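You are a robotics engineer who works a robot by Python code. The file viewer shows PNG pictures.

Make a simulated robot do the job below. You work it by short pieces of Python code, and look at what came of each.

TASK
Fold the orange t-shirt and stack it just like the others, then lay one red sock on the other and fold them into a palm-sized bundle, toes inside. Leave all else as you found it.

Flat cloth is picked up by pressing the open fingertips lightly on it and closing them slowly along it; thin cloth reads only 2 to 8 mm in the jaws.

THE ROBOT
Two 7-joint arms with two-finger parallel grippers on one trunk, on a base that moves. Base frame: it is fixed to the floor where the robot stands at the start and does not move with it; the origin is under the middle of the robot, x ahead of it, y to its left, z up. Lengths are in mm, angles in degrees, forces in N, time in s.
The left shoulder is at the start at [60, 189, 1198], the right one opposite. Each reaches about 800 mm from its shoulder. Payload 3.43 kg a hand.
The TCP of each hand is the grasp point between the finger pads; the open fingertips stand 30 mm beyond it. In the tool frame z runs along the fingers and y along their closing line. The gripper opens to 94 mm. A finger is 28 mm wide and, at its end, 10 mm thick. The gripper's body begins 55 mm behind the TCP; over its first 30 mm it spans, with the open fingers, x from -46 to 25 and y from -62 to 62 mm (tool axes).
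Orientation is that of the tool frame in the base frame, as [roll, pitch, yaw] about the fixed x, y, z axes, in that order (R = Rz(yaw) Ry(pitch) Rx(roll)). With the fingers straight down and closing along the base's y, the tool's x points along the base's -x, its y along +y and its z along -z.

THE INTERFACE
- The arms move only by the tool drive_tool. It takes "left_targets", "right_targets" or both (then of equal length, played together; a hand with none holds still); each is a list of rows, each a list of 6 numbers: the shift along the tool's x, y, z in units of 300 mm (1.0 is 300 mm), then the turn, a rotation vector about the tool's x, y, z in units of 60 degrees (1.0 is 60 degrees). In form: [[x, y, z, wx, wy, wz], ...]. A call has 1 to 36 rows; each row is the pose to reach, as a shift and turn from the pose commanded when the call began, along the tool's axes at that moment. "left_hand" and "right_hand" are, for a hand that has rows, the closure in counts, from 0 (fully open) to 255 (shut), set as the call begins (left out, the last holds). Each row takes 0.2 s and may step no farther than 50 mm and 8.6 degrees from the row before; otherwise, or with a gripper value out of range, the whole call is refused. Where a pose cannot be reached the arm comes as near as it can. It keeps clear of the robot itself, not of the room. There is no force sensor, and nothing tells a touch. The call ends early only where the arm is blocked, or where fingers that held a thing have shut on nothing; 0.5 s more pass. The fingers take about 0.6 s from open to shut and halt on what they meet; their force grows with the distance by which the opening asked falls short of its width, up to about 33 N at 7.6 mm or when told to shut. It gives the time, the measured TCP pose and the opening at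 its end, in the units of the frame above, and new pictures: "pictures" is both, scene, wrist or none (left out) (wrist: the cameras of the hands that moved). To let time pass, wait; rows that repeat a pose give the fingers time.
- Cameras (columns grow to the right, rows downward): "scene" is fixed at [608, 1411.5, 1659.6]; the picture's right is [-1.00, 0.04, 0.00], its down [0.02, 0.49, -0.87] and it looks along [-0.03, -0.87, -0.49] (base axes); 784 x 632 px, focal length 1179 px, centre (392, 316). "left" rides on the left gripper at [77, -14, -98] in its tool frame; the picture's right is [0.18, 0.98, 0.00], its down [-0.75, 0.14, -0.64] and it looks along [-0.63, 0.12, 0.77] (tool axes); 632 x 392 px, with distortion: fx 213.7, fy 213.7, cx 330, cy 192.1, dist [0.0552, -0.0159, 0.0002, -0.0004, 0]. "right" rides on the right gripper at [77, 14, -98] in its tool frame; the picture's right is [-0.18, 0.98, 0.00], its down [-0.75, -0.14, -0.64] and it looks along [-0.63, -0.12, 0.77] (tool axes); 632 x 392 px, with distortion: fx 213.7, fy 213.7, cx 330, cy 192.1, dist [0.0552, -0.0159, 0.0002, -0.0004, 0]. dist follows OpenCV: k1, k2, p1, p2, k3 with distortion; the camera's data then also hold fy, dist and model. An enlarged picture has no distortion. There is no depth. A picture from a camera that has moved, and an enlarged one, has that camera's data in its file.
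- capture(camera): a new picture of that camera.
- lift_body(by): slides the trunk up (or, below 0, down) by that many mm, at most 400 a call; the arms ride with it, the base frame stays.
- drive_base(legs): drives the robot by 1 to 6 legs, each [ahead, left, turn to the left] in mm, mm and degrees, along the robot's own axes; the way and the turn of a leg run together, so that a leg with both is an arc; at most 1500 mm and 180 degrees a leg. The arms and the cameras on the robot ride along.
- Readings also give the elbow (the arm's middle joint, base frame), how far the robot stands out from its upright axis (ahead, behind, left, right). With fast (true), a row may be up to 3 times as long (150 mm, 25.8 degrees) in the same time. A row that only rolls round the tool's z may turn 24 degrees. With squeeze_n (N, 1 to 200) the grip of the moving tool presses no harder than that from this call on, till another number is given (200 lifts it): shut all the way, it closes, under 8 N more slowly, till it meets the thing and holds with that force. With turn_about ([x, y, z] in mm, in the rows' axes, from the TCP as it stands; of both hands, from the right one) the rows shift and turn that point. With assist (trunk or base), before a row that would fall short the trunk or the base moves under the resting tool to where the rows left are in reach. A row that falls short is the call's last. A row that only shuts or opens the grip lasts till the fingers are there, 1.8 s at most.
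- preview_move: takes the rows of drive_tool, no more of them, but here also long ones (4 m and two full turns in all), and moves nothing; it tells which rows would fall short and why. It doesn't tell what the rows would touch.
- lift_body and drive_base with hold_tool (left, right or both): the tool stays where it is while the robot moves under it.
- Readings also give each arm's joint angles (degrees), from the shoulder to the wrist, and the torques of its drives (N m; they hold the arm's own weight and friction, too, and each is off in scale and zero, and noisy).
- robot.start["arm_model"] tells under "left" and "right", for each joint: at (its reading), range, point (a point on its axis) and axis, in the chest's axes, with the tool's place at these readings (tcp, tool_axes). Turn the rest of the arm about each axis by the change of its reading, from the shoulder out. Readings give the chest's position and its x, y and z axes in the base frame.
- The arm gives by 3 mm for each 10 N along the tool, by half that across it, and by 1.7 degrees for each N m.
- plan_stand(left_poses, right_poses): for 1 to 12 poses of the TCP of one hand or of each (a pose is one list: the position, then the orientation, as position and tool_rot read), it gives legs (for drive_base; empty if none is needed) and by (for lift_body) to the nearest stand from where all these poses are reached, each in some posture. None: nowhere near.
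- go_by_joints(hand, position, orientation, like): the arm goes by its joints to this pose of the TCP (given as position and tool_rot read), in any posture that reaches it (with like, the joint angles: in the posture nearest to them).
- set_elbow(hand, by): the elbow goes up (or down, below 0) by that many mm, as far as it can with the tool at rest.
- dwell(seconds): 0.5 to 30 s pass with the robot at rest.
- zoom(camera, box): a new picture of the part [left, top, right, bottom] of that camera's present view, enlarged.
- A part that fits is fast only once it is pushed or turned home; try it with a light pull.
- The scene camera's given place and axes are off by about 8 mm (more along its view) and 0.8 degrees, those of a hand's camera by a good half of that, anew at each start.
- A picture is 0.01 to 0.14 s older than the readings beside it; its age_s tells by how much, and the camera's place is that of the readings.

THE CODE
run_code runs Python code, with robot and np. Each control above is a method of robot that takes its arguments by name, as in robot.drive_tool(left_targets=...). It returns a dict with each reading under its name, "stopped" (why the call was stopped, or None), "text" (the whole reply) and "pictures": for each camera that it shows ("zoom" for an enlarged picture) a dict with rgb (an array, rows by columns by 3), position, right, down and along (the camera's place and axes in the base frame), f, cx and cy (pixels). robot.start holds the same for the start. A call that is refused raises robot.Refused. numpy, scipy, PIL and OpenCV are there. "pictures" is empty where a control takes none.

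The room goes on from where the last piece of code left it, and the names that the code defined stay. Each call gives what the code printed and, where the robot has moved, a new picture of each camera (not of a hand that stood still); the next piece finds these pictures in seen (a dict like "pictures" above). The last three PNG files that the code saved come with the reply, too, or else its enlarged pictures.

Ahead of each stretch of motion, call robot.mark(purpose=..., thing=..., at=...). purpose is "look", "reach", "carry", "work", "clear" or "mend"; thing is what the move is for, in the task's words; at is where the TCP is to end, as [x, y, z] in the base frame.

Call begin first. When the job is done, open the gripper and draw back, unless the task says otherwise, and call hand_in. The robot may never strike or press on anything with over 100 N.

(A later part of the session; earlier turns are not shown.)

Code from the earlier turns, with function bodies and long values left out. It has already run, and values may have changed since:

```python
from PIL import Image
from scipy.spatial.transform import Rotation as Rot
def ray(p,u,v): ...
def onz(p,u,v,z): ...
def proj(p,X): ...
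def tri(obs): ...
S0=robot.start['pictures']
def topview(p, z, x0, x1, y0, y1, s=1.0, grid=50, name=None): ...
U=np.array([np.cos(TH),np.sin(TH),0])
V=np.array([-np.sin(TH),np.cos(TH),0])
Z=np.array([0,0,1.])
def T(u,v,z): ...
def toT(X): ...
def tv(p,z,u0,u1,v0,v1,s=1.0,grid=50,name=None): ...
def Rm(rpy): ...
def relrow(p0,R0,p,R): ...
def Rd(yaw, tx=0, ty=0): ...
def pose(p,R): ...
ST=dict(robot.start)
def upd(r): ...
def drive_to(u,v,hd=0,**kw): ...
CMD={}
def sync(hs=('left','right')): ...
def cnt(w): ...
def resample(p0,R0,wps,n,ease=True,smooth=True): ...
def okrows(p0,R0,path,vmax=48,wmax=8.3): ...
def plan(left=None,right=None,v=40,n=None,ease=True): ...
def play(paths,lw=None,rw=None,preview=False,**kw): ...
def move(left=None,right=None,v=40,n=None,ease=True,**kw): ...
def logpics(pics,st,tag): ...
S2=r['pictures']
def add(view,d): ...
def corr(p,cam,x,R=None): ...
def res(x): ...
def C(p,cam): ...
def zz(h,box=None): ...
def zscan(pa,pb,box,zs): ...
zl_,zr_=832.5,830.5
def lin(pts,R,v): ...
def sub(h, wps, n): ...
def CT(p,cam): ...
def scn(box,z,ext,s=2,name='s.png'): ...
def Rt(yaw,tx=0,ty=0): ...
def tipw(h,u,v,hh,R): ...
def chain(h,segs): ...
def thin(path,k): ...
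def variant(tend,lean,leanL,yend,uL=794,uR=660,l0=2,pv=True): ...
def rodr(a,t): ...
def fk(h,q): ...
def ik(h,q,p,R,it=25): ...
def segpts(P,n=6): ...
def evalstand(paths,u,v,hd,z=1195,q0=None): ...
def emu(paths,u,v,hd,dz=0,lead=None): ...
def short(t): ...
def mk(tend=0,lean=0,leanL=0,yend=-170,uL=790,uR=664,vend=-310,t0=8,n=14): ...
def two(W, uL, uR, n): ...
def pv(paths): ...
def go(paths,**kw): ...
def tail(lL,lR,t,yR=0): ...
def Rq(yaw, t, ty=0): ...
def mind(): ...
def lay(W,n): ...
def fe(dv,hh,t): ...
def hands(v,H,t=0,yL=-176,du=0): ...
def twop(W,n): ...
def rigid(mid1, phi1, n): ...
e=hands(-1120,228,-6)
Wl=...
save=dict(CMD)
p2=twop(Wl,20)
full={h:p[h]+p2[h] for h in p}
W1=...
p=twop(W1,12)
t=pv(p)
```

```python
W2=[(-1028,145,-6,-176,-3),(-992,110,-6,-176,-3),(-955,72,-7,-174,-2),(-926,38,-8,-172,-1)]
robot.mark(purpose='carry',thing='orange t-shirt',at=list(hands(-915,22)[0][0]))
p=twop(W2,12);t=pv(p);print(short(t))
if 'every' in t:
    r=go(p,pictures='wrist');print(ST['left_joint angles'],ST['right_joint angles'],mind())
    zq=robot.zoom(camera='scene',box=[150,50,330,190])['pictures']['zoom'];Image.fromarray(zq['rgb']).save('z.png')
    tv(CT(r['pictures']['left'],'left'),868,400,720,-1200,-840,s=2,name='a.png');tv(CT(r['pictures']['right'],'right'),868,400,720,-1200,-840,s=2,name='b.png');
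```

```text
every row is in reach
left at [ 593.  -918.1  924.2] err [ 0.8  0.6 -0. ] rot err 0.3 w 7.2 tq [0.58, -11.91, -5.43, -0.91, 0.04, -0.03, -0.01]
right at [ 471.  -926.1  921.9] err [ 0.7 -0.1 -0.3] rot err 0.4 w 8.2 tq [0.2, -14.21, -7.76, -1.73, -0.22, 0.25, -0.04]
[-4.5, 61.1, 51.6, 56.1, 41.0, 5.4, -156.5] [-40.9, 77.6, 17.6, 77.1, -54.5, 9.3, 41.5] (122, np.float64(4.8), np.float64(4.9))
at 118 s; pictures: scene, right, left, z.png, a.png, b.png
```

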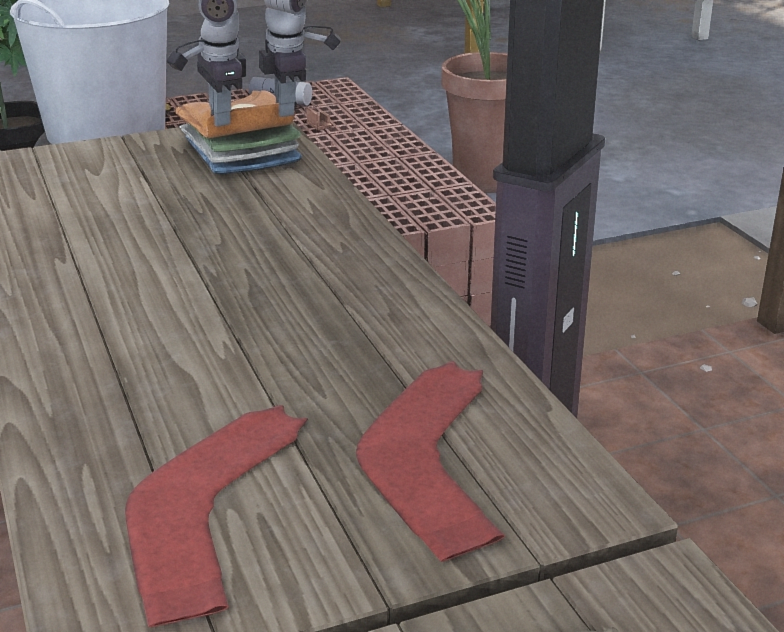

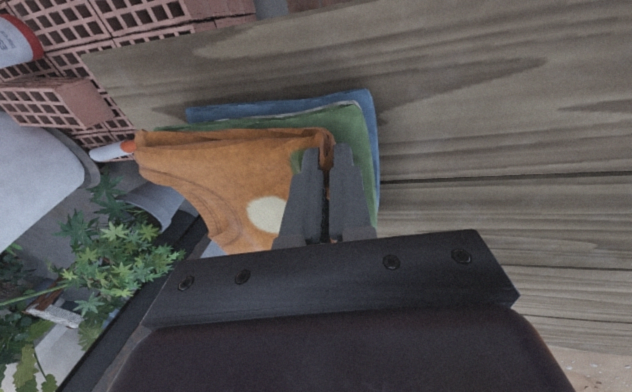

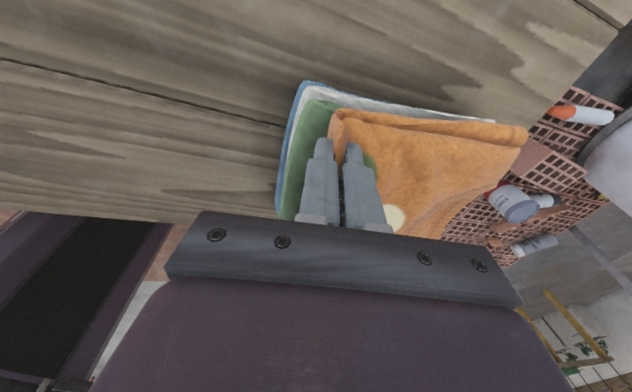

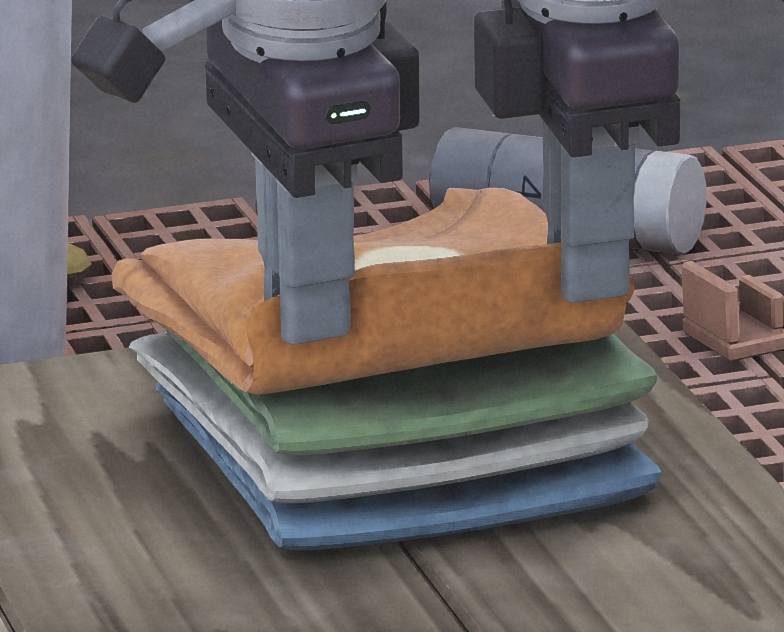

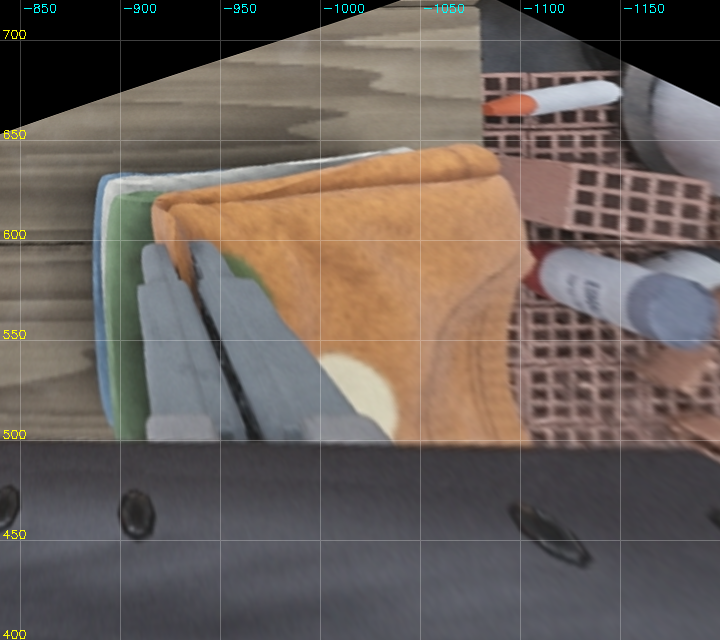

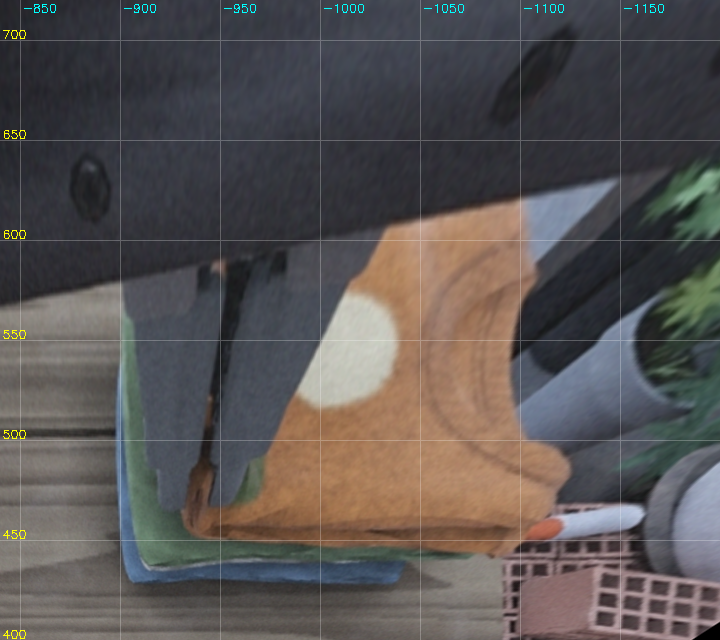

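```python
p=twop([(-909,21,-8,-171,0)],3)
save=dict(CMD)
for h in p: CMD[h]=p[h][-1]
W3=[(-906,21,-8,-171,0),(-884,22,-6,-171,0),(-866,30,-3,-171,0),(-858,70,0,-171,0)]
p2=twop(W3,9);CMD.update(save)
full={h:p[h]+p2[h] for h in p};t=pv(full);print(short(t))
for e_,d,q in evalstand(full,*toT(ST['chest position'])[:2],-51.6,ST['chest position'][2]): print(round(e_,1),round(d),q['left'],q['right'])
```

```text
every row is in reach
0.2 122 [  -4.   62.   54.   53.   42.    6. -158.] [-42.  79.  18.  76. -54.  10.  42.]
0.2 122 [  -3.   62.   57.   50.   43.    6. -159.] [-43.  80.  18.  75. -54.  10.  43.]
0.1 122 [  -3.   62.   59.   48.   44.    6. -160.] [-43.  81.  18.  74. -54.  10.  43.]
0.4 122 [  -3.   62.   59.   48.   44.    6. -160.] [-43.  81.  18.  74. -54.  10.  43.]
0.0 122 [  -3.   62.   60.   48.   44.    6. -160.] [-44.  81.  18.  74. -54.  10.  44.]
0.1 122 [  -3.   61.   59.   49.   44.    6. -160.] [-44.  81.  17.  74. -53.   9.  43.]
0.3 122 [  -2.   60.   60.   50.   43.    5. -161.] [-45.  81.  16.  76. -50.   8.  42.]
0.5 122 [  -1.   60.   59.   53.   42.    4. -160.] [-46.  82.  13.  79. -47.   7.  39.]
0.1 122 [  -1.   60.   55.   59.   40.    3. -159.] [-47.  85.   6.  84. -39.   6.  32.]
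0.3 122 [  -1.   61.   49.   67.   39.    2. -157.] [-47.  87.  -1.  90. -29.   4.  22.]
0.4 122 [  -1.   61.   42.   76.   37.    1. -156.] [-47.  86.  -7.  96. -14.   4.   7.]
0.2 122 [  -1.   62.   33.   85.   37.    0. -155.] [-46.  84.  -8. 100.  -0.   4.  -7.]
at 118 s; pictures: scene
```

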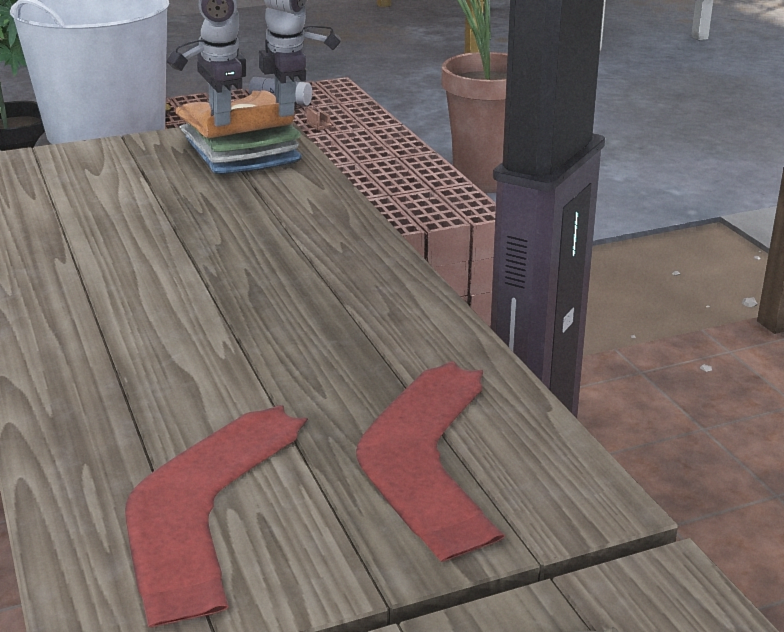

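```python
r=go(p)
robot.mark(purpose='clear',thing='orange t-shirt',at=list(hands(-858,70)[0][0]))
W3=[(-906,22,-8,-171,0),(-886,25,-6,-171,0),(-868,32,-3,-171,0),(-858,70,0,-171,0)]
r=go(twop(W3,9),lw=34,rw=34,pictures='wrist')
zq=robot.zoom(camera='scene',box=[150,50,330,190])['pictures']['zoom'];Image.fromarray(zq['rgb']).save('z.png')
tv(CT(r['pictures']['left'],'left'),872,400,720,-1200,-840,s=2,name='a.png');tv(CT(r['pictures']['right'],'right'),872,400,720,-1200,-840,s=2,name='b.png');
```

```text
left at [ 593.2 -901.6  908. ] err [1.  0.1 0.8] rot err 0.3 w 7.5 tq [1.31, -10.07, -4.7, -0.48, 0.02, -0.1, -0.08]
right at [ 470.9 -909.3  905.6] err [ 0.7 -0.3  0.4] rot err 0.3 w 8.2 tq [0.03, -12.63, -6.98, -1.44, -0.2, -0.04, -0.07]
left at [ 590.2 -854.5  956.4] err [ 0.9  0.4 -0.1] rot err 0.2 w 34.5 tq [0.85, -11.37, -5.19, 0.06, -0.17, 0.07, -0.1]
right at [ 467.6 -862.2  954.4] err [ 0.3 -0.  -0.1] rot err 0.3 w 34.2 tq [-0.4, -14.16, -7.56, -1.49, -0.15, 0.21, 0.03]
at 126 s; pictures: scene, right, left, z.png, a.png, b.png
```

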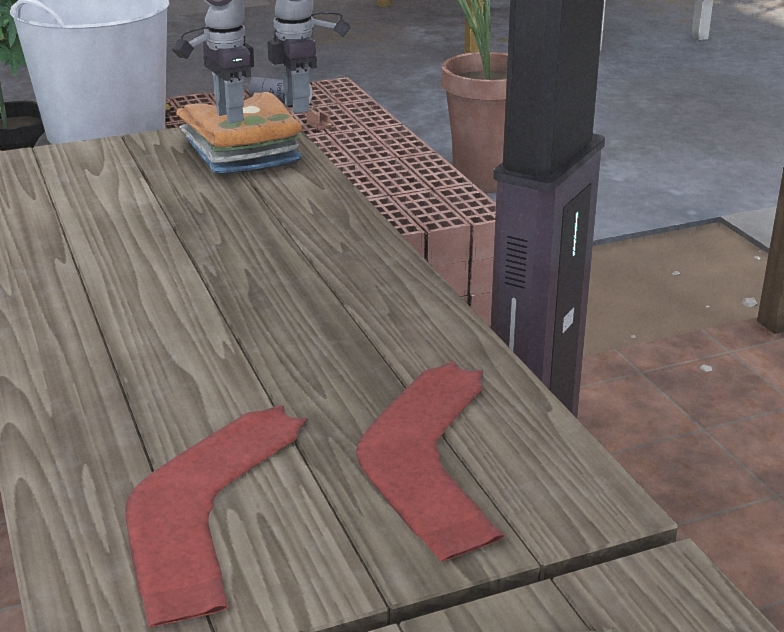

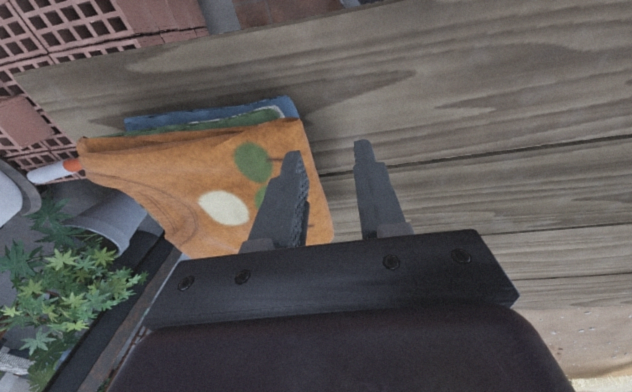

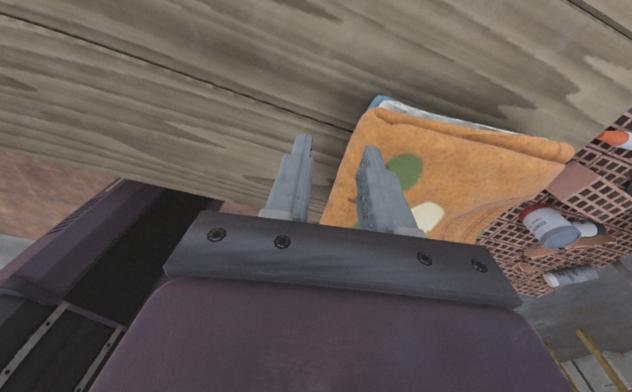

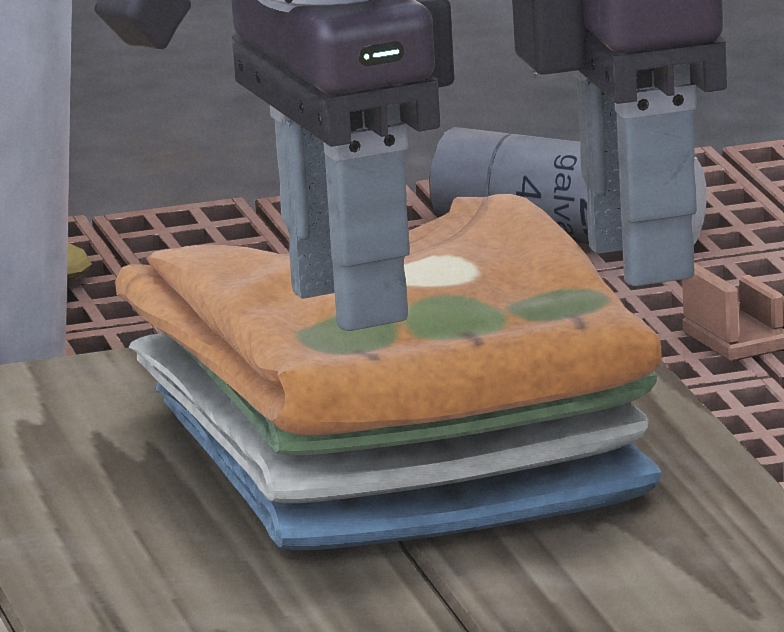

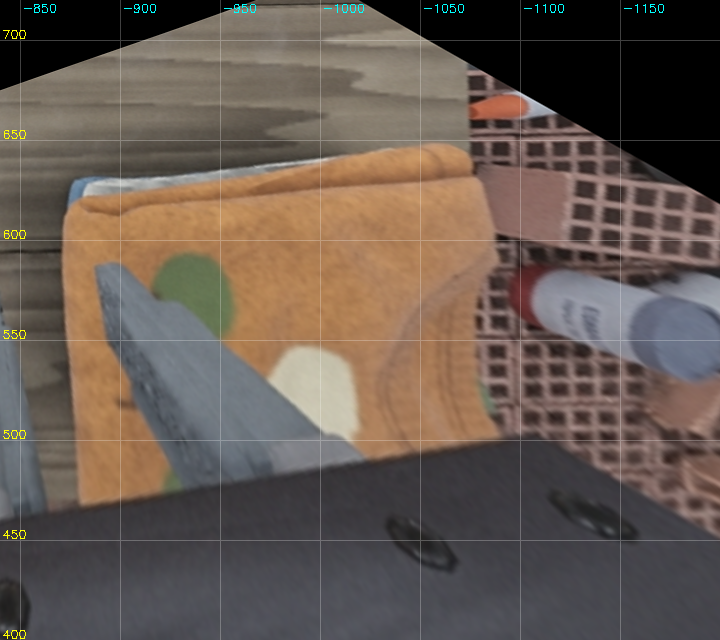

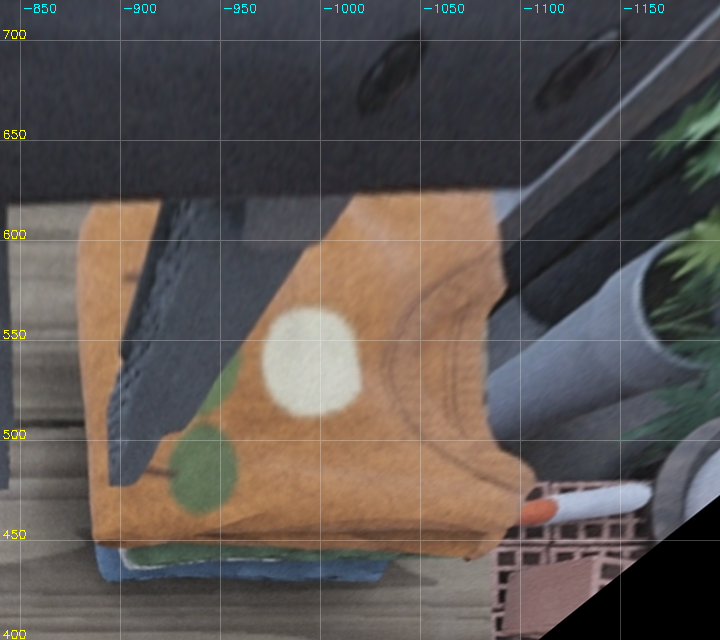

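```python
zk=scn([100,340,520,632],803,(400,1000,-200,300),s=1.8,name='s.png')
print('leg',toT(onz(CT(S0['right'],'right'),422,18,0)),toT(onz(CT(S0['right'],'right'),422,1,0)),toT(onz(CT(S0['left'],'left'),346,36,0)),toT(onz(CT(S0['left'],'left'),346,24,0)))
pL=CT(seen['left'],'left');pR=CT(seen['right'],'right')
tv(CT(S2['left'],'left'),250,-200,700,-1000,0,s=.8,grid=100,name='a.png');
```

```text
leg [453.3 193.8   0. ] [403.9 205.9   0. ] [435.2 192.7   0. ] [398.6 196.7   0. ]
at 126 s; pictures: s.png, a.png
```

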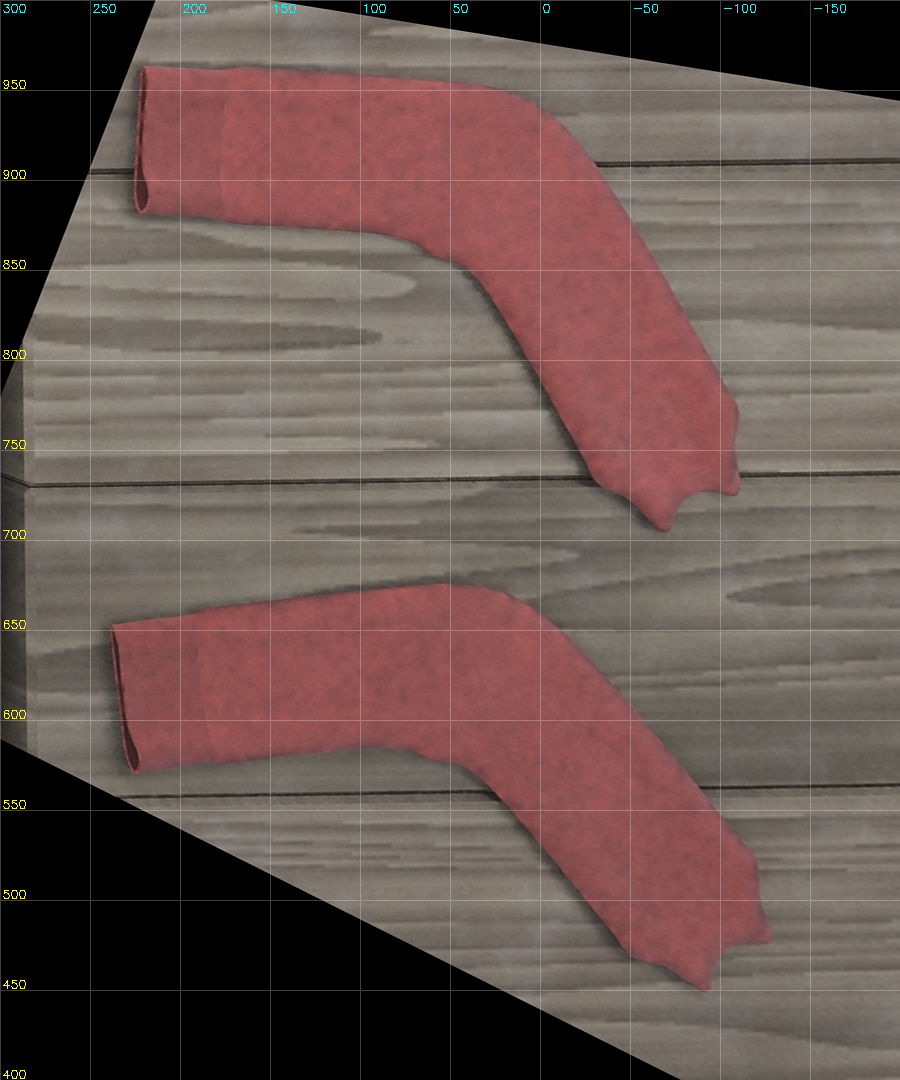

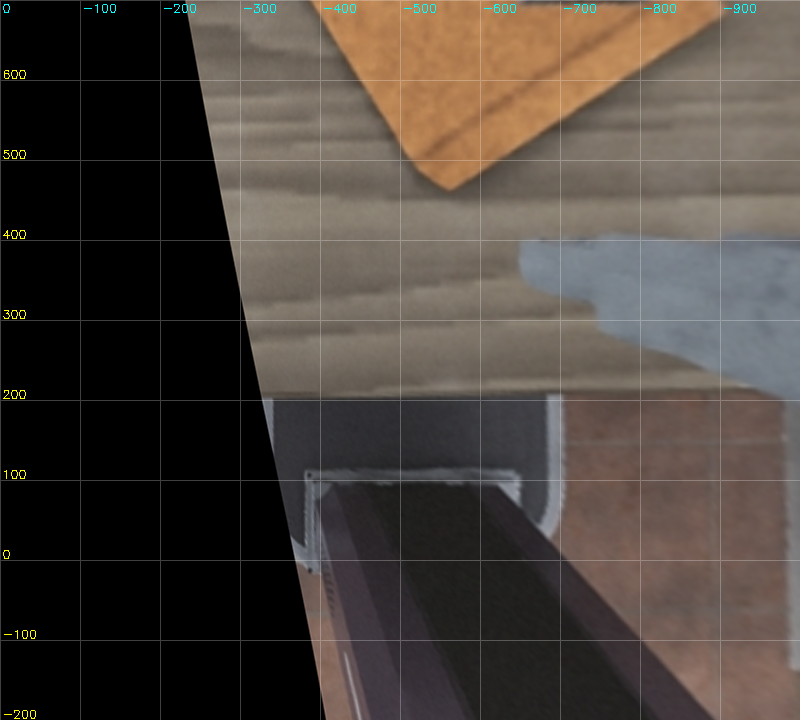

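```python
def inbase(p,R,frm,to):
    # a pose meant for stand `frm` (u,v,hd,dz), as it looks when the robot is at `to`
    A=Rot.from_rotvec(Z*np.radians(to[2]-frm[2])).as_matrix()
    return A@(p-T(frm[0],frm[1],frm[3]))+T(to[0],to[1],to[3]),A@R
x,y,h=ST['robot x, y, heading'];cur=(*toT([x,y,0])[:2],h-19.5,200);stC=(372,-135,0,0)
gL=tipw('left',919,203,60,Rd(-4));gR=tipw('right',736,-79,60,Rd(-59))
eL=inbase(*gL,stC,cur);eR=inbase(*gR,stC,cur);print(toT(eL[0]),toT(eR[0]))
L=[(T(670,-860,1020),Rd(-135)),(T(750,-875,1075),Rd(-95)),eL]
R_=[(T(462,-875,1020),Rd(-35)),(T(455,-890,1075),Rd(-75)),eR]
p=plan(L,R_);print(len(p['left']),short(pv(p)))
for e_,d,q in evalstand(p,*toT(ST['chest position'])[:2],-51.6,ST['chest position'][2])[::2]: print(round(e_,1),round(d),q['left'],q['right'])
```

```text
[ 808.8 -881.  1092.5] [ 474.1 -912.7 1090.5]
18 every row is in reach
0.1 131 [  -0.   63.   27.   90.   26.    0. -142.] [-46.  82.  -6. 100.   0.   4.  -5.]
0.4 155 [   3.   74.    1.  106.   28.    0. -137.] [-45.  78.  -6. 103.   1.   5.   4.]
0.3 165 [  6.  77. -13. 111.   0.   5. -99.] [-45.  75.  -7. 107.   1.   5.  16.]
0.3 179 [  9.  76. -15. 108.   0.  12. -87.] [-44.  71.  -7. 110.   1.   6.  30.]
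0.3 192 [ 11.  75. -18. 104.   0.  19. -73.] [-43.  66.  -7. 114.   1.   8.  45.]
0.2 205 [ 13.  75. -20.  98.   0.  26. -59.] [-42.  63.  -8. 116.   0.   9.  60.]
0.3 217 [ 15.  77. -21.  93.   0.  32. -45.] [-41.  61.  -8. 117.   0.  10.  74.]
0.2 224 [ 16.  79. -22.  88.   0.  36. -33.] [-40.  61.  -9. 116.   0.  12.  86.]
0.1 229 [ 17.  80. -23.  84.   0.  39. -24.] [-39.  62. -10. 114.   0.  14.  94.]
at 126 s; pictures: scene
```

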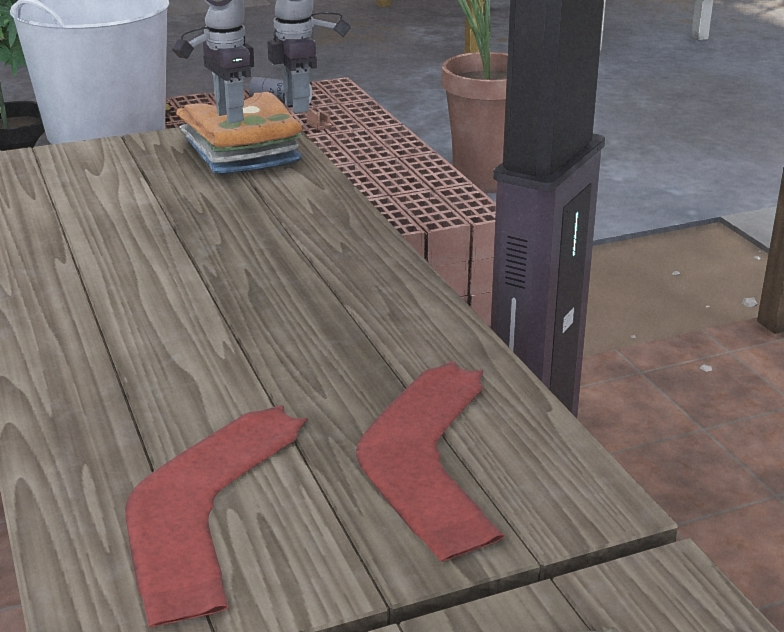

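```python
robot.mark(purpose='reach',thing='red sock',at=list(gL[0]))
r=go(p,lw=38,rw=48,pictures='wrist')
zq=robot.zoom(camera='scene',box=[160,70,330,190])['pictures']['zoom'];Image.fromarray(zq['rgb']).save('z.png')
tv(CT(r['pictures']['left'],'left'),878,400,720,-1200,-840,s=2,name='a.png');tv(CT(r['pictures']['right'],'right'),878,400,720,-1200,-840,s=2,name='b.png');
```

```text
left at [ 810.7 -880.2 1092.3] err [ 1.9  0.8 -0.2] rot err 0.3 w 38.5 tq [0.37, -14.9, -8.2, -2.36, -0.03, 0.08, -0.08]
right at [ 474.6 -912.9 1090.8] err [ 0.5 -0.2  0.3] rot err 0.3 w 48.2 tq [-0.16, -12.87, -8.24, -2.23, -0.17, 0.03, 0.05]
at 130 s; pictures: scene, right, left, z.png, a.png, b.png
```

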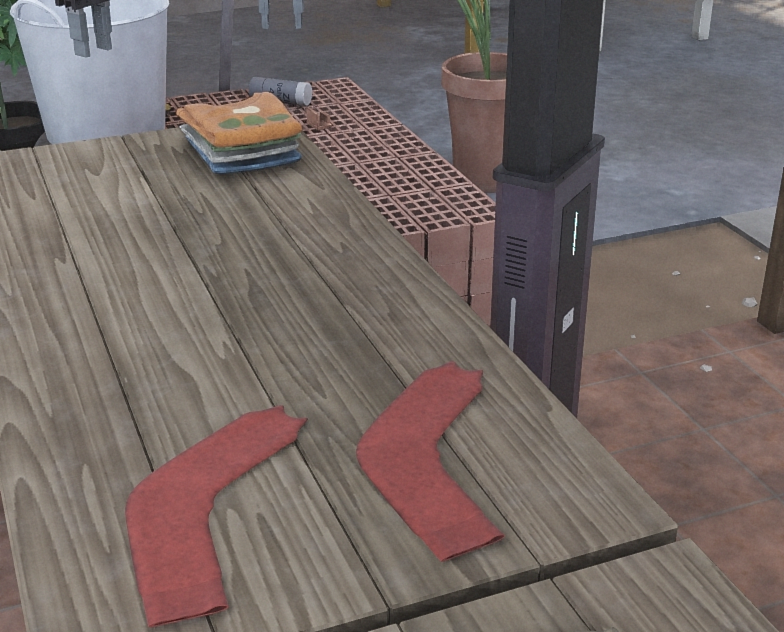

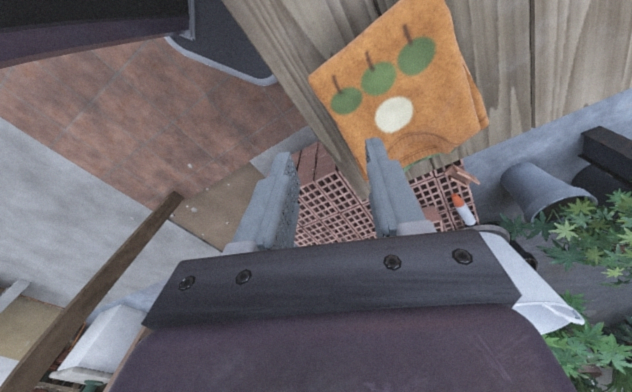

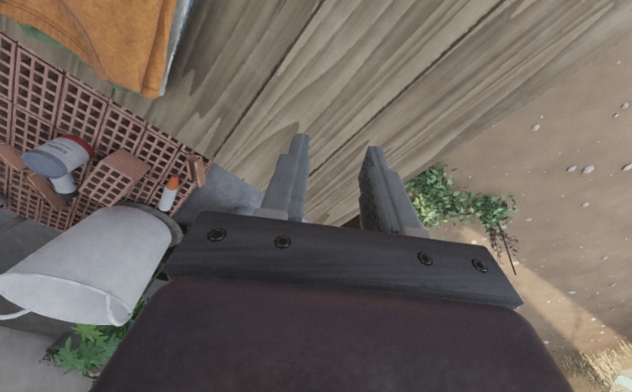

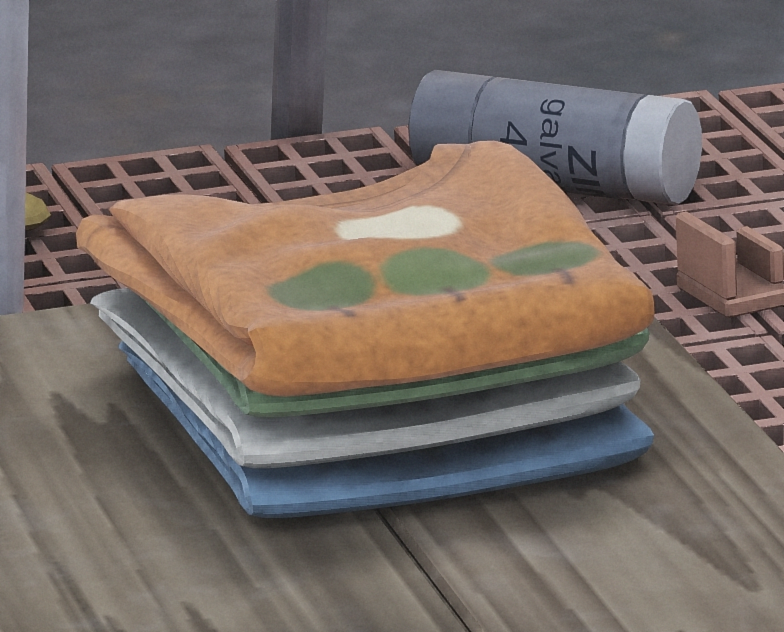

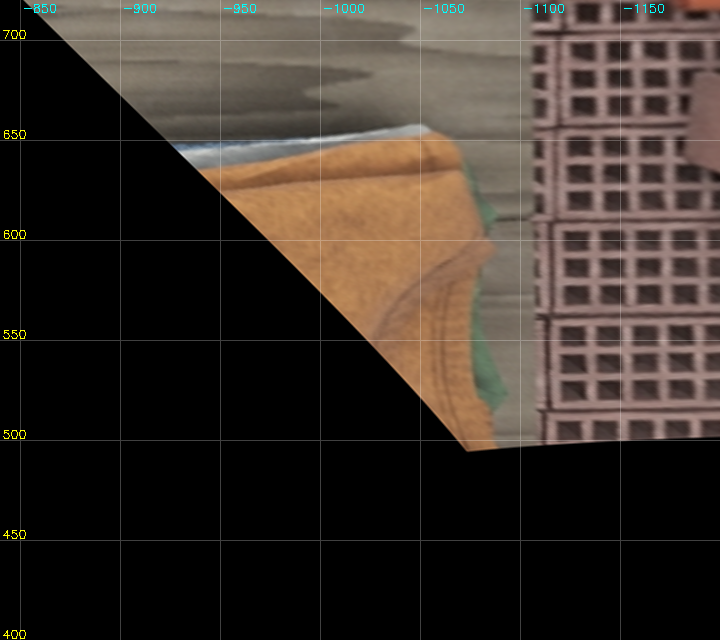

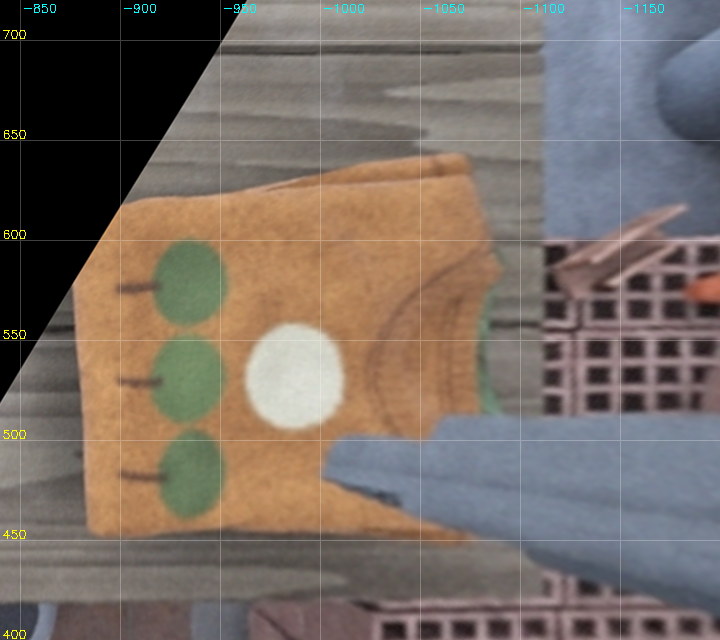

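```python
robot.mark(purpose='reach',thing='red sock',at=list(gL[0]))
r=drive_to(372,-138,0)
if not r['stopped']:
    r=upd(robot.lift_body(by=-200))
sync();print(toT(ST['left_position']),toT(ST['right_position']),ST['chest position'],ST['stands out'])
pl=robot.capture(camera='left')['pictures']['left'];pr=robot.capture(camera='right')['pictures']['right']
tv(CT(pl,'left'),803,780,1020,40,320,s=2.5,name='a.png');tv(CT(pr,'right'),803,600,900,-200,80,s=2.5,name='b.png');
```

```text
base [ 366.6 -142.9    0. ] -0.1999999999999993 None
[915.1 200.  892.6] [733.1 -83.  891.2] [395.7, -7.2, 1202.9] [600.0, 260.0, 390.0, 280.0]
at 136 s; pictures: scene, right, left, a.png, b.png
```

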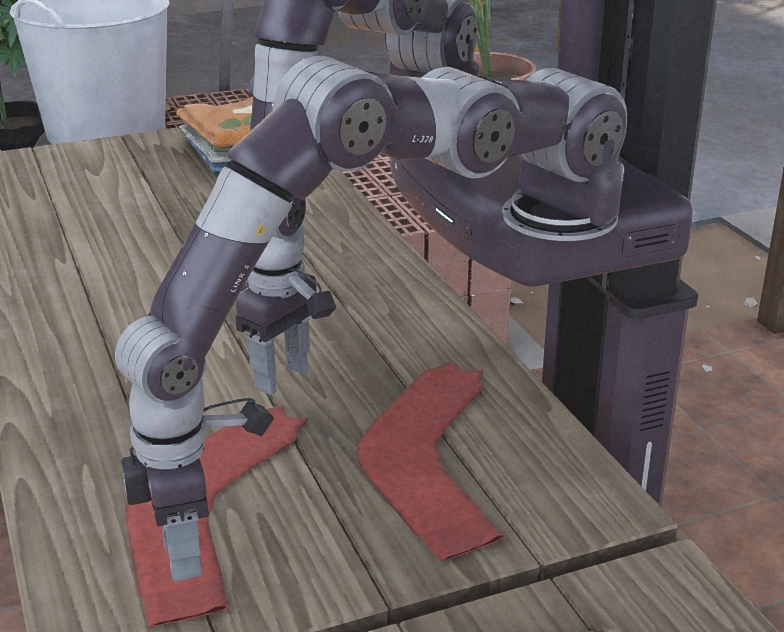

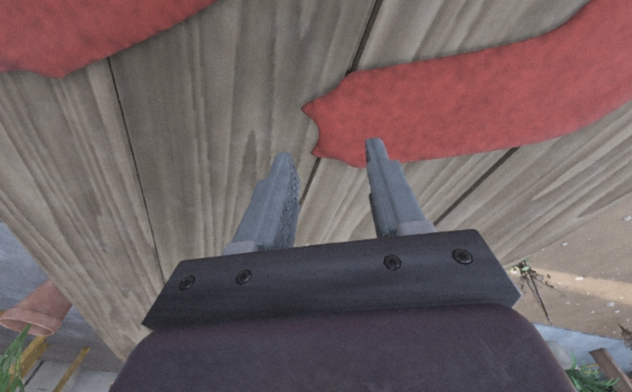

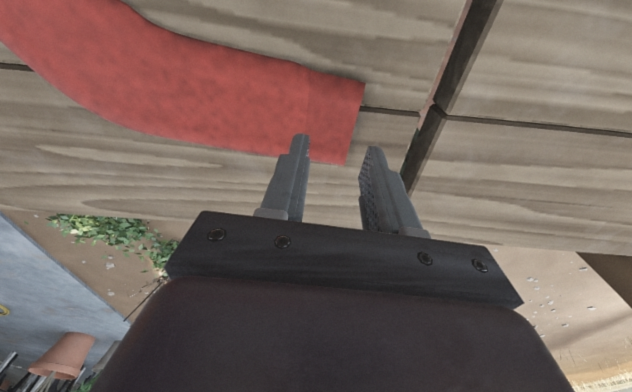

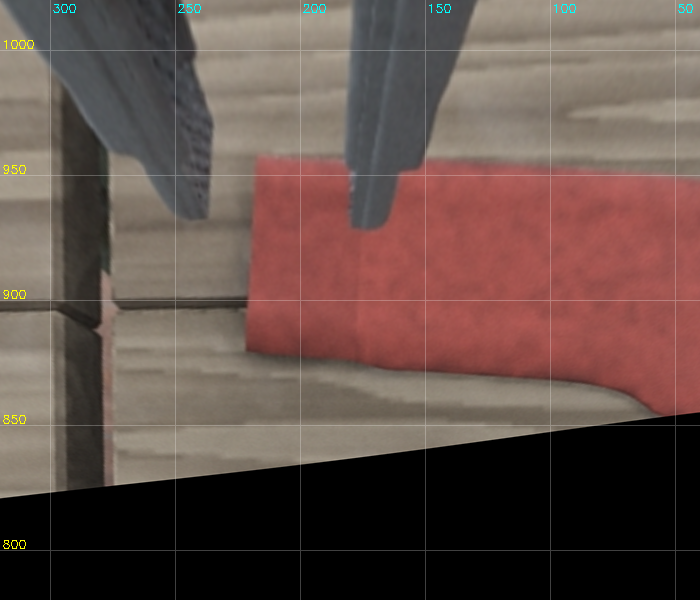

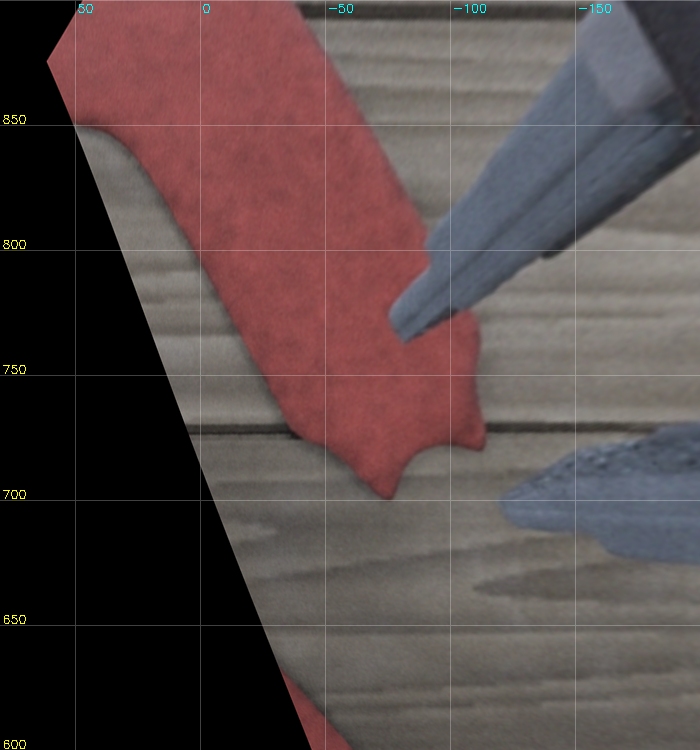

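```python
aB=np.array([np.cos(np.radians(30)),np.sin(np.radians(30))])
def gB(s,hh): return [tipw('left',915,203-s,hh,Rt(-3.5,4))],[tipw('right',733+aB[0]*s,-82.6+aB[1]*s,hh,Rt(-60,-4))]
r=go(plan(*gB(0,-0.8),v=18),lw=34,rw=42)
zz('left');zz('right');
```

```text
left at [915.  205.3 831.6] err [-0.1  0.2 -0. ] rot err 0.2 w 34.5 tq [0.62, -14.43, -7.42, -2.22, -0.18, 0.01, -0.08]
right at [731.2 -83.4 830.3] err [0.  0.3 0.7] rot err 0.3 w 42.2 tq [0.04, -11.22, -7.07, -1.29, 0.03, 0.16, -0.04]
at 138 s; pictures: scene, right, left, 324_zoom.png, 325_zoom.png
```

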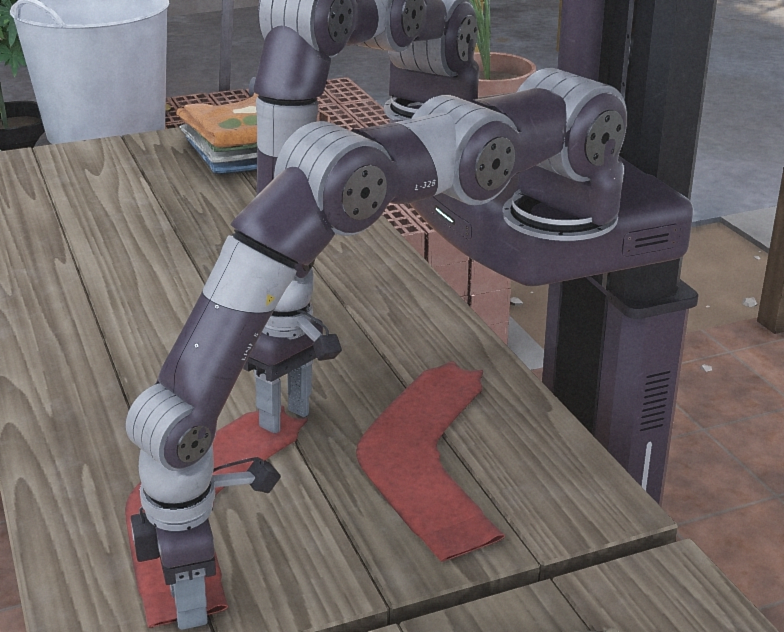

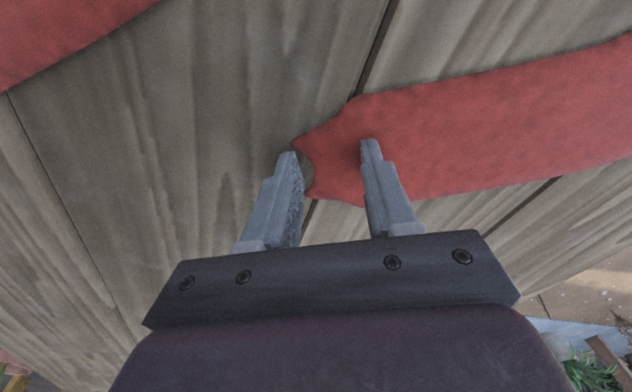

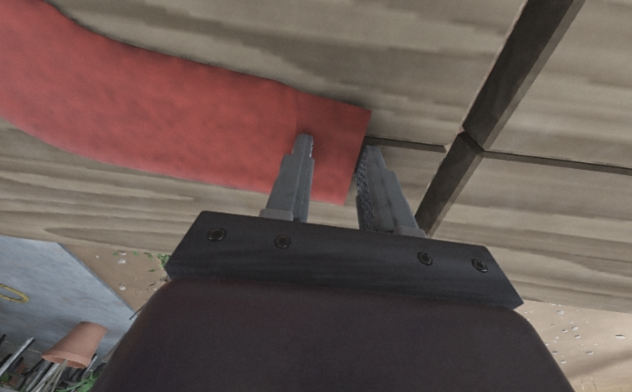

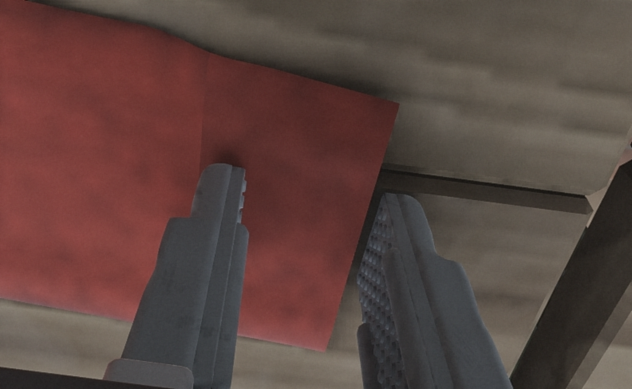

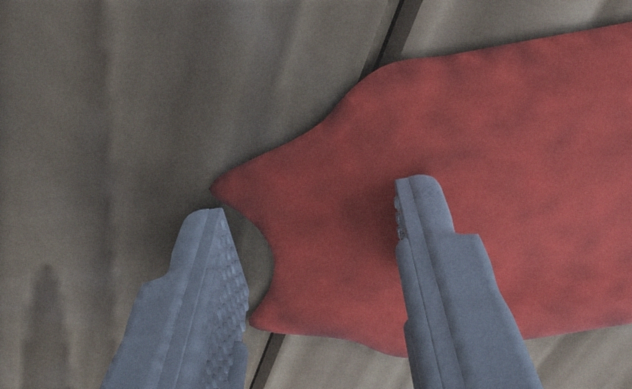

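```python
robot.mark(purpose='work',thing='red sock',at=list(gB(8,0)[0][0][0]))
r=go(plan(gB(4,-2.0)[0],gB(6,-1.5)[1],n=2),lw=22,rw=25,squeeze_n=7)
r=go(plan(gB(9,-1.2)[0],gB(13,-0.8)[1],n=3),lw=0,rw=0,squeeze_n=7)
zz('left');zz('right');
```

```text
left at [915.  201.3 831.3] err [-0.1  0.2  0.9] rot err 0.1 w 20.8 tq [1.48, -13.48, -7.13, -1.86, -0.27, 0.03, -0.09]
right at [735.7 -81.  829.9] err [-0.6 -0.4  1. ] rot err 0.2 w 25.0 tq [0.54, -12.07, -7.26, -1.4, -0.04, -0.03, -0.02]
left at [914.5 196.6 832.1] err [-0.6  0.5  0.9] rot err 0.3 w 3.8 tq [0.05, -13.72, -7.07, -2.46, -0.01, 0.03, -0.08]
right at [742.2 -76.9 829.5] err [-0.2  0.3 -0.1] rot err 0.1 w 6.0 tq [-0.31, -11.93, -6.59, -1.15, -0.05, 0.18, -0.04]
at 141 s; pictures: scene, right, left, 331_zoom.png, 332_zoom.png
```

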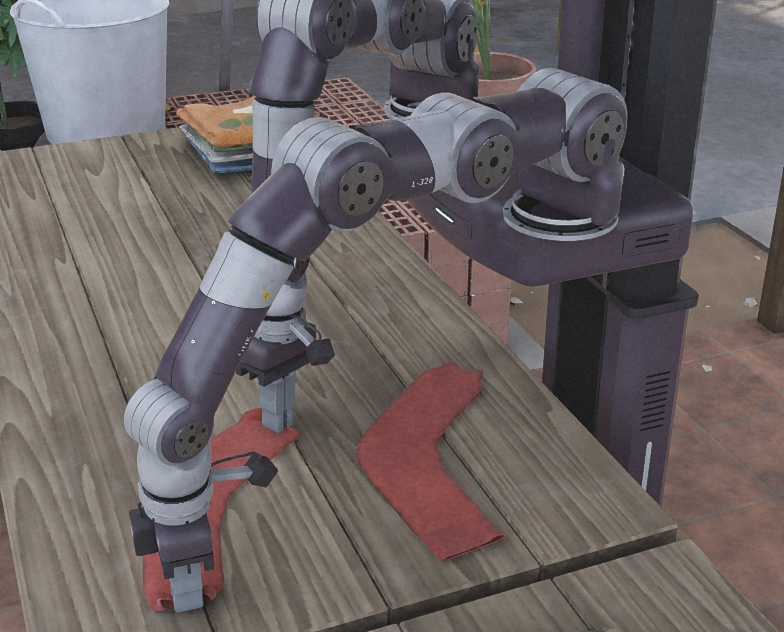

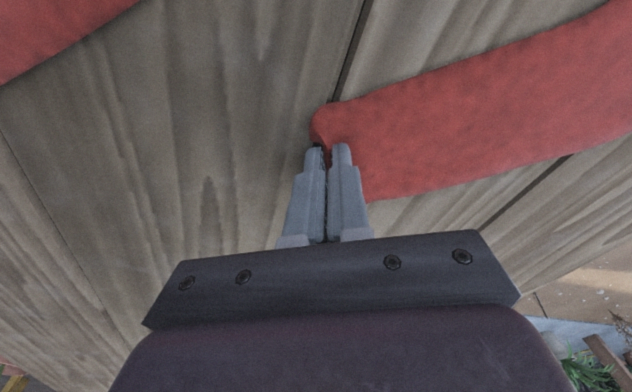

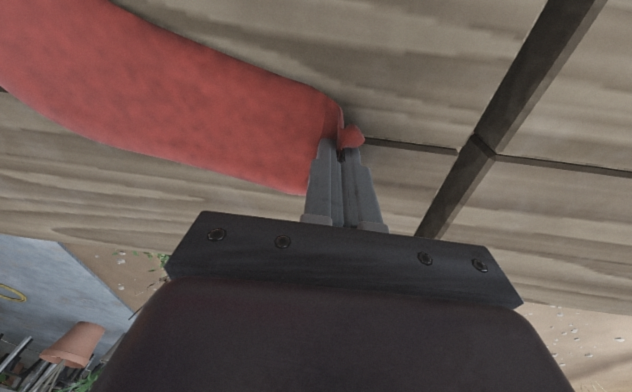

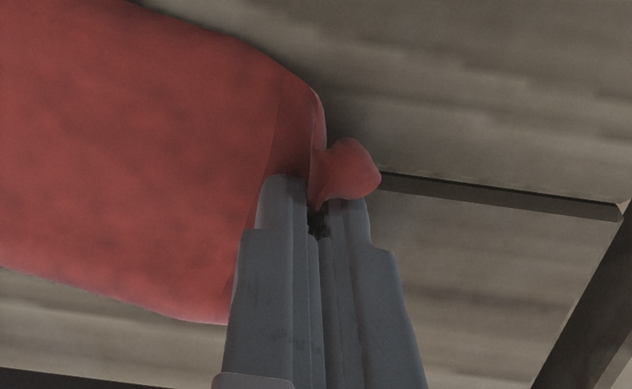

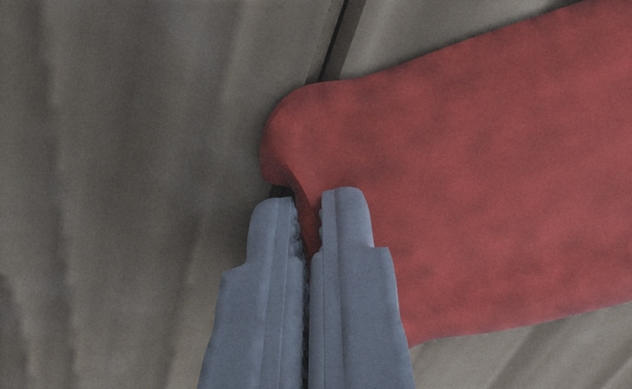

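```python
robot.mark(purpose='carry',thing='red sock',at=list(T(666,12,zl_+150)))
L=[tipw('left',918,186,70,Rt(0,2)),tipw('left',918,162,152,Rt(6,0))]
R_=[tipw('right',765,-88,70,Rt(-56,-2)),tipw('right',798,-122,152,Rt(-50,0))]
r=go(plan(L,R_,v=25),lw=0,rw=0,squeeze_n=15)
robot.zoom(camera='scene',box=[80,250,520,632])
if min(ST['left_gripper_width'],ST['right_gripper_width'])>1.5:
    r=drive_to(160,-140,0);sync();print(toT(ST['left_position']),toT(ST['right_position']),ST['left_gripper_width'],ST['right_gripper_width'])
    zq=robot.zoom(camera='scene',box=[220,250,600,600])['pictures']['zoom']
```

```text
left at [917.5 160.8 984.3] err [-0.5 -1.2 -0.2] rot err 0.3 w 3.0 tq [0.64, -14.53, -8.22, -3.35, 0.02, 0.16, -0.08]
right at [ 797.4 -122.2  981.9] err [-0.6 -0.2 -0.6] rot err 0.1 w 3.8 tq [0.44, -12.93, -9.03, -3.67, -0.12, 0.18, -0.02]
base [ 160.3 -136.9    0. ] 0.1999999999999993 None
[707.6 164.1 985. ] [ 587.8 -119.3  982.4] 3.0 3.8
at 146 s; pictures: scene, right, left, 336_zoom.png, 338_zoom.png
```

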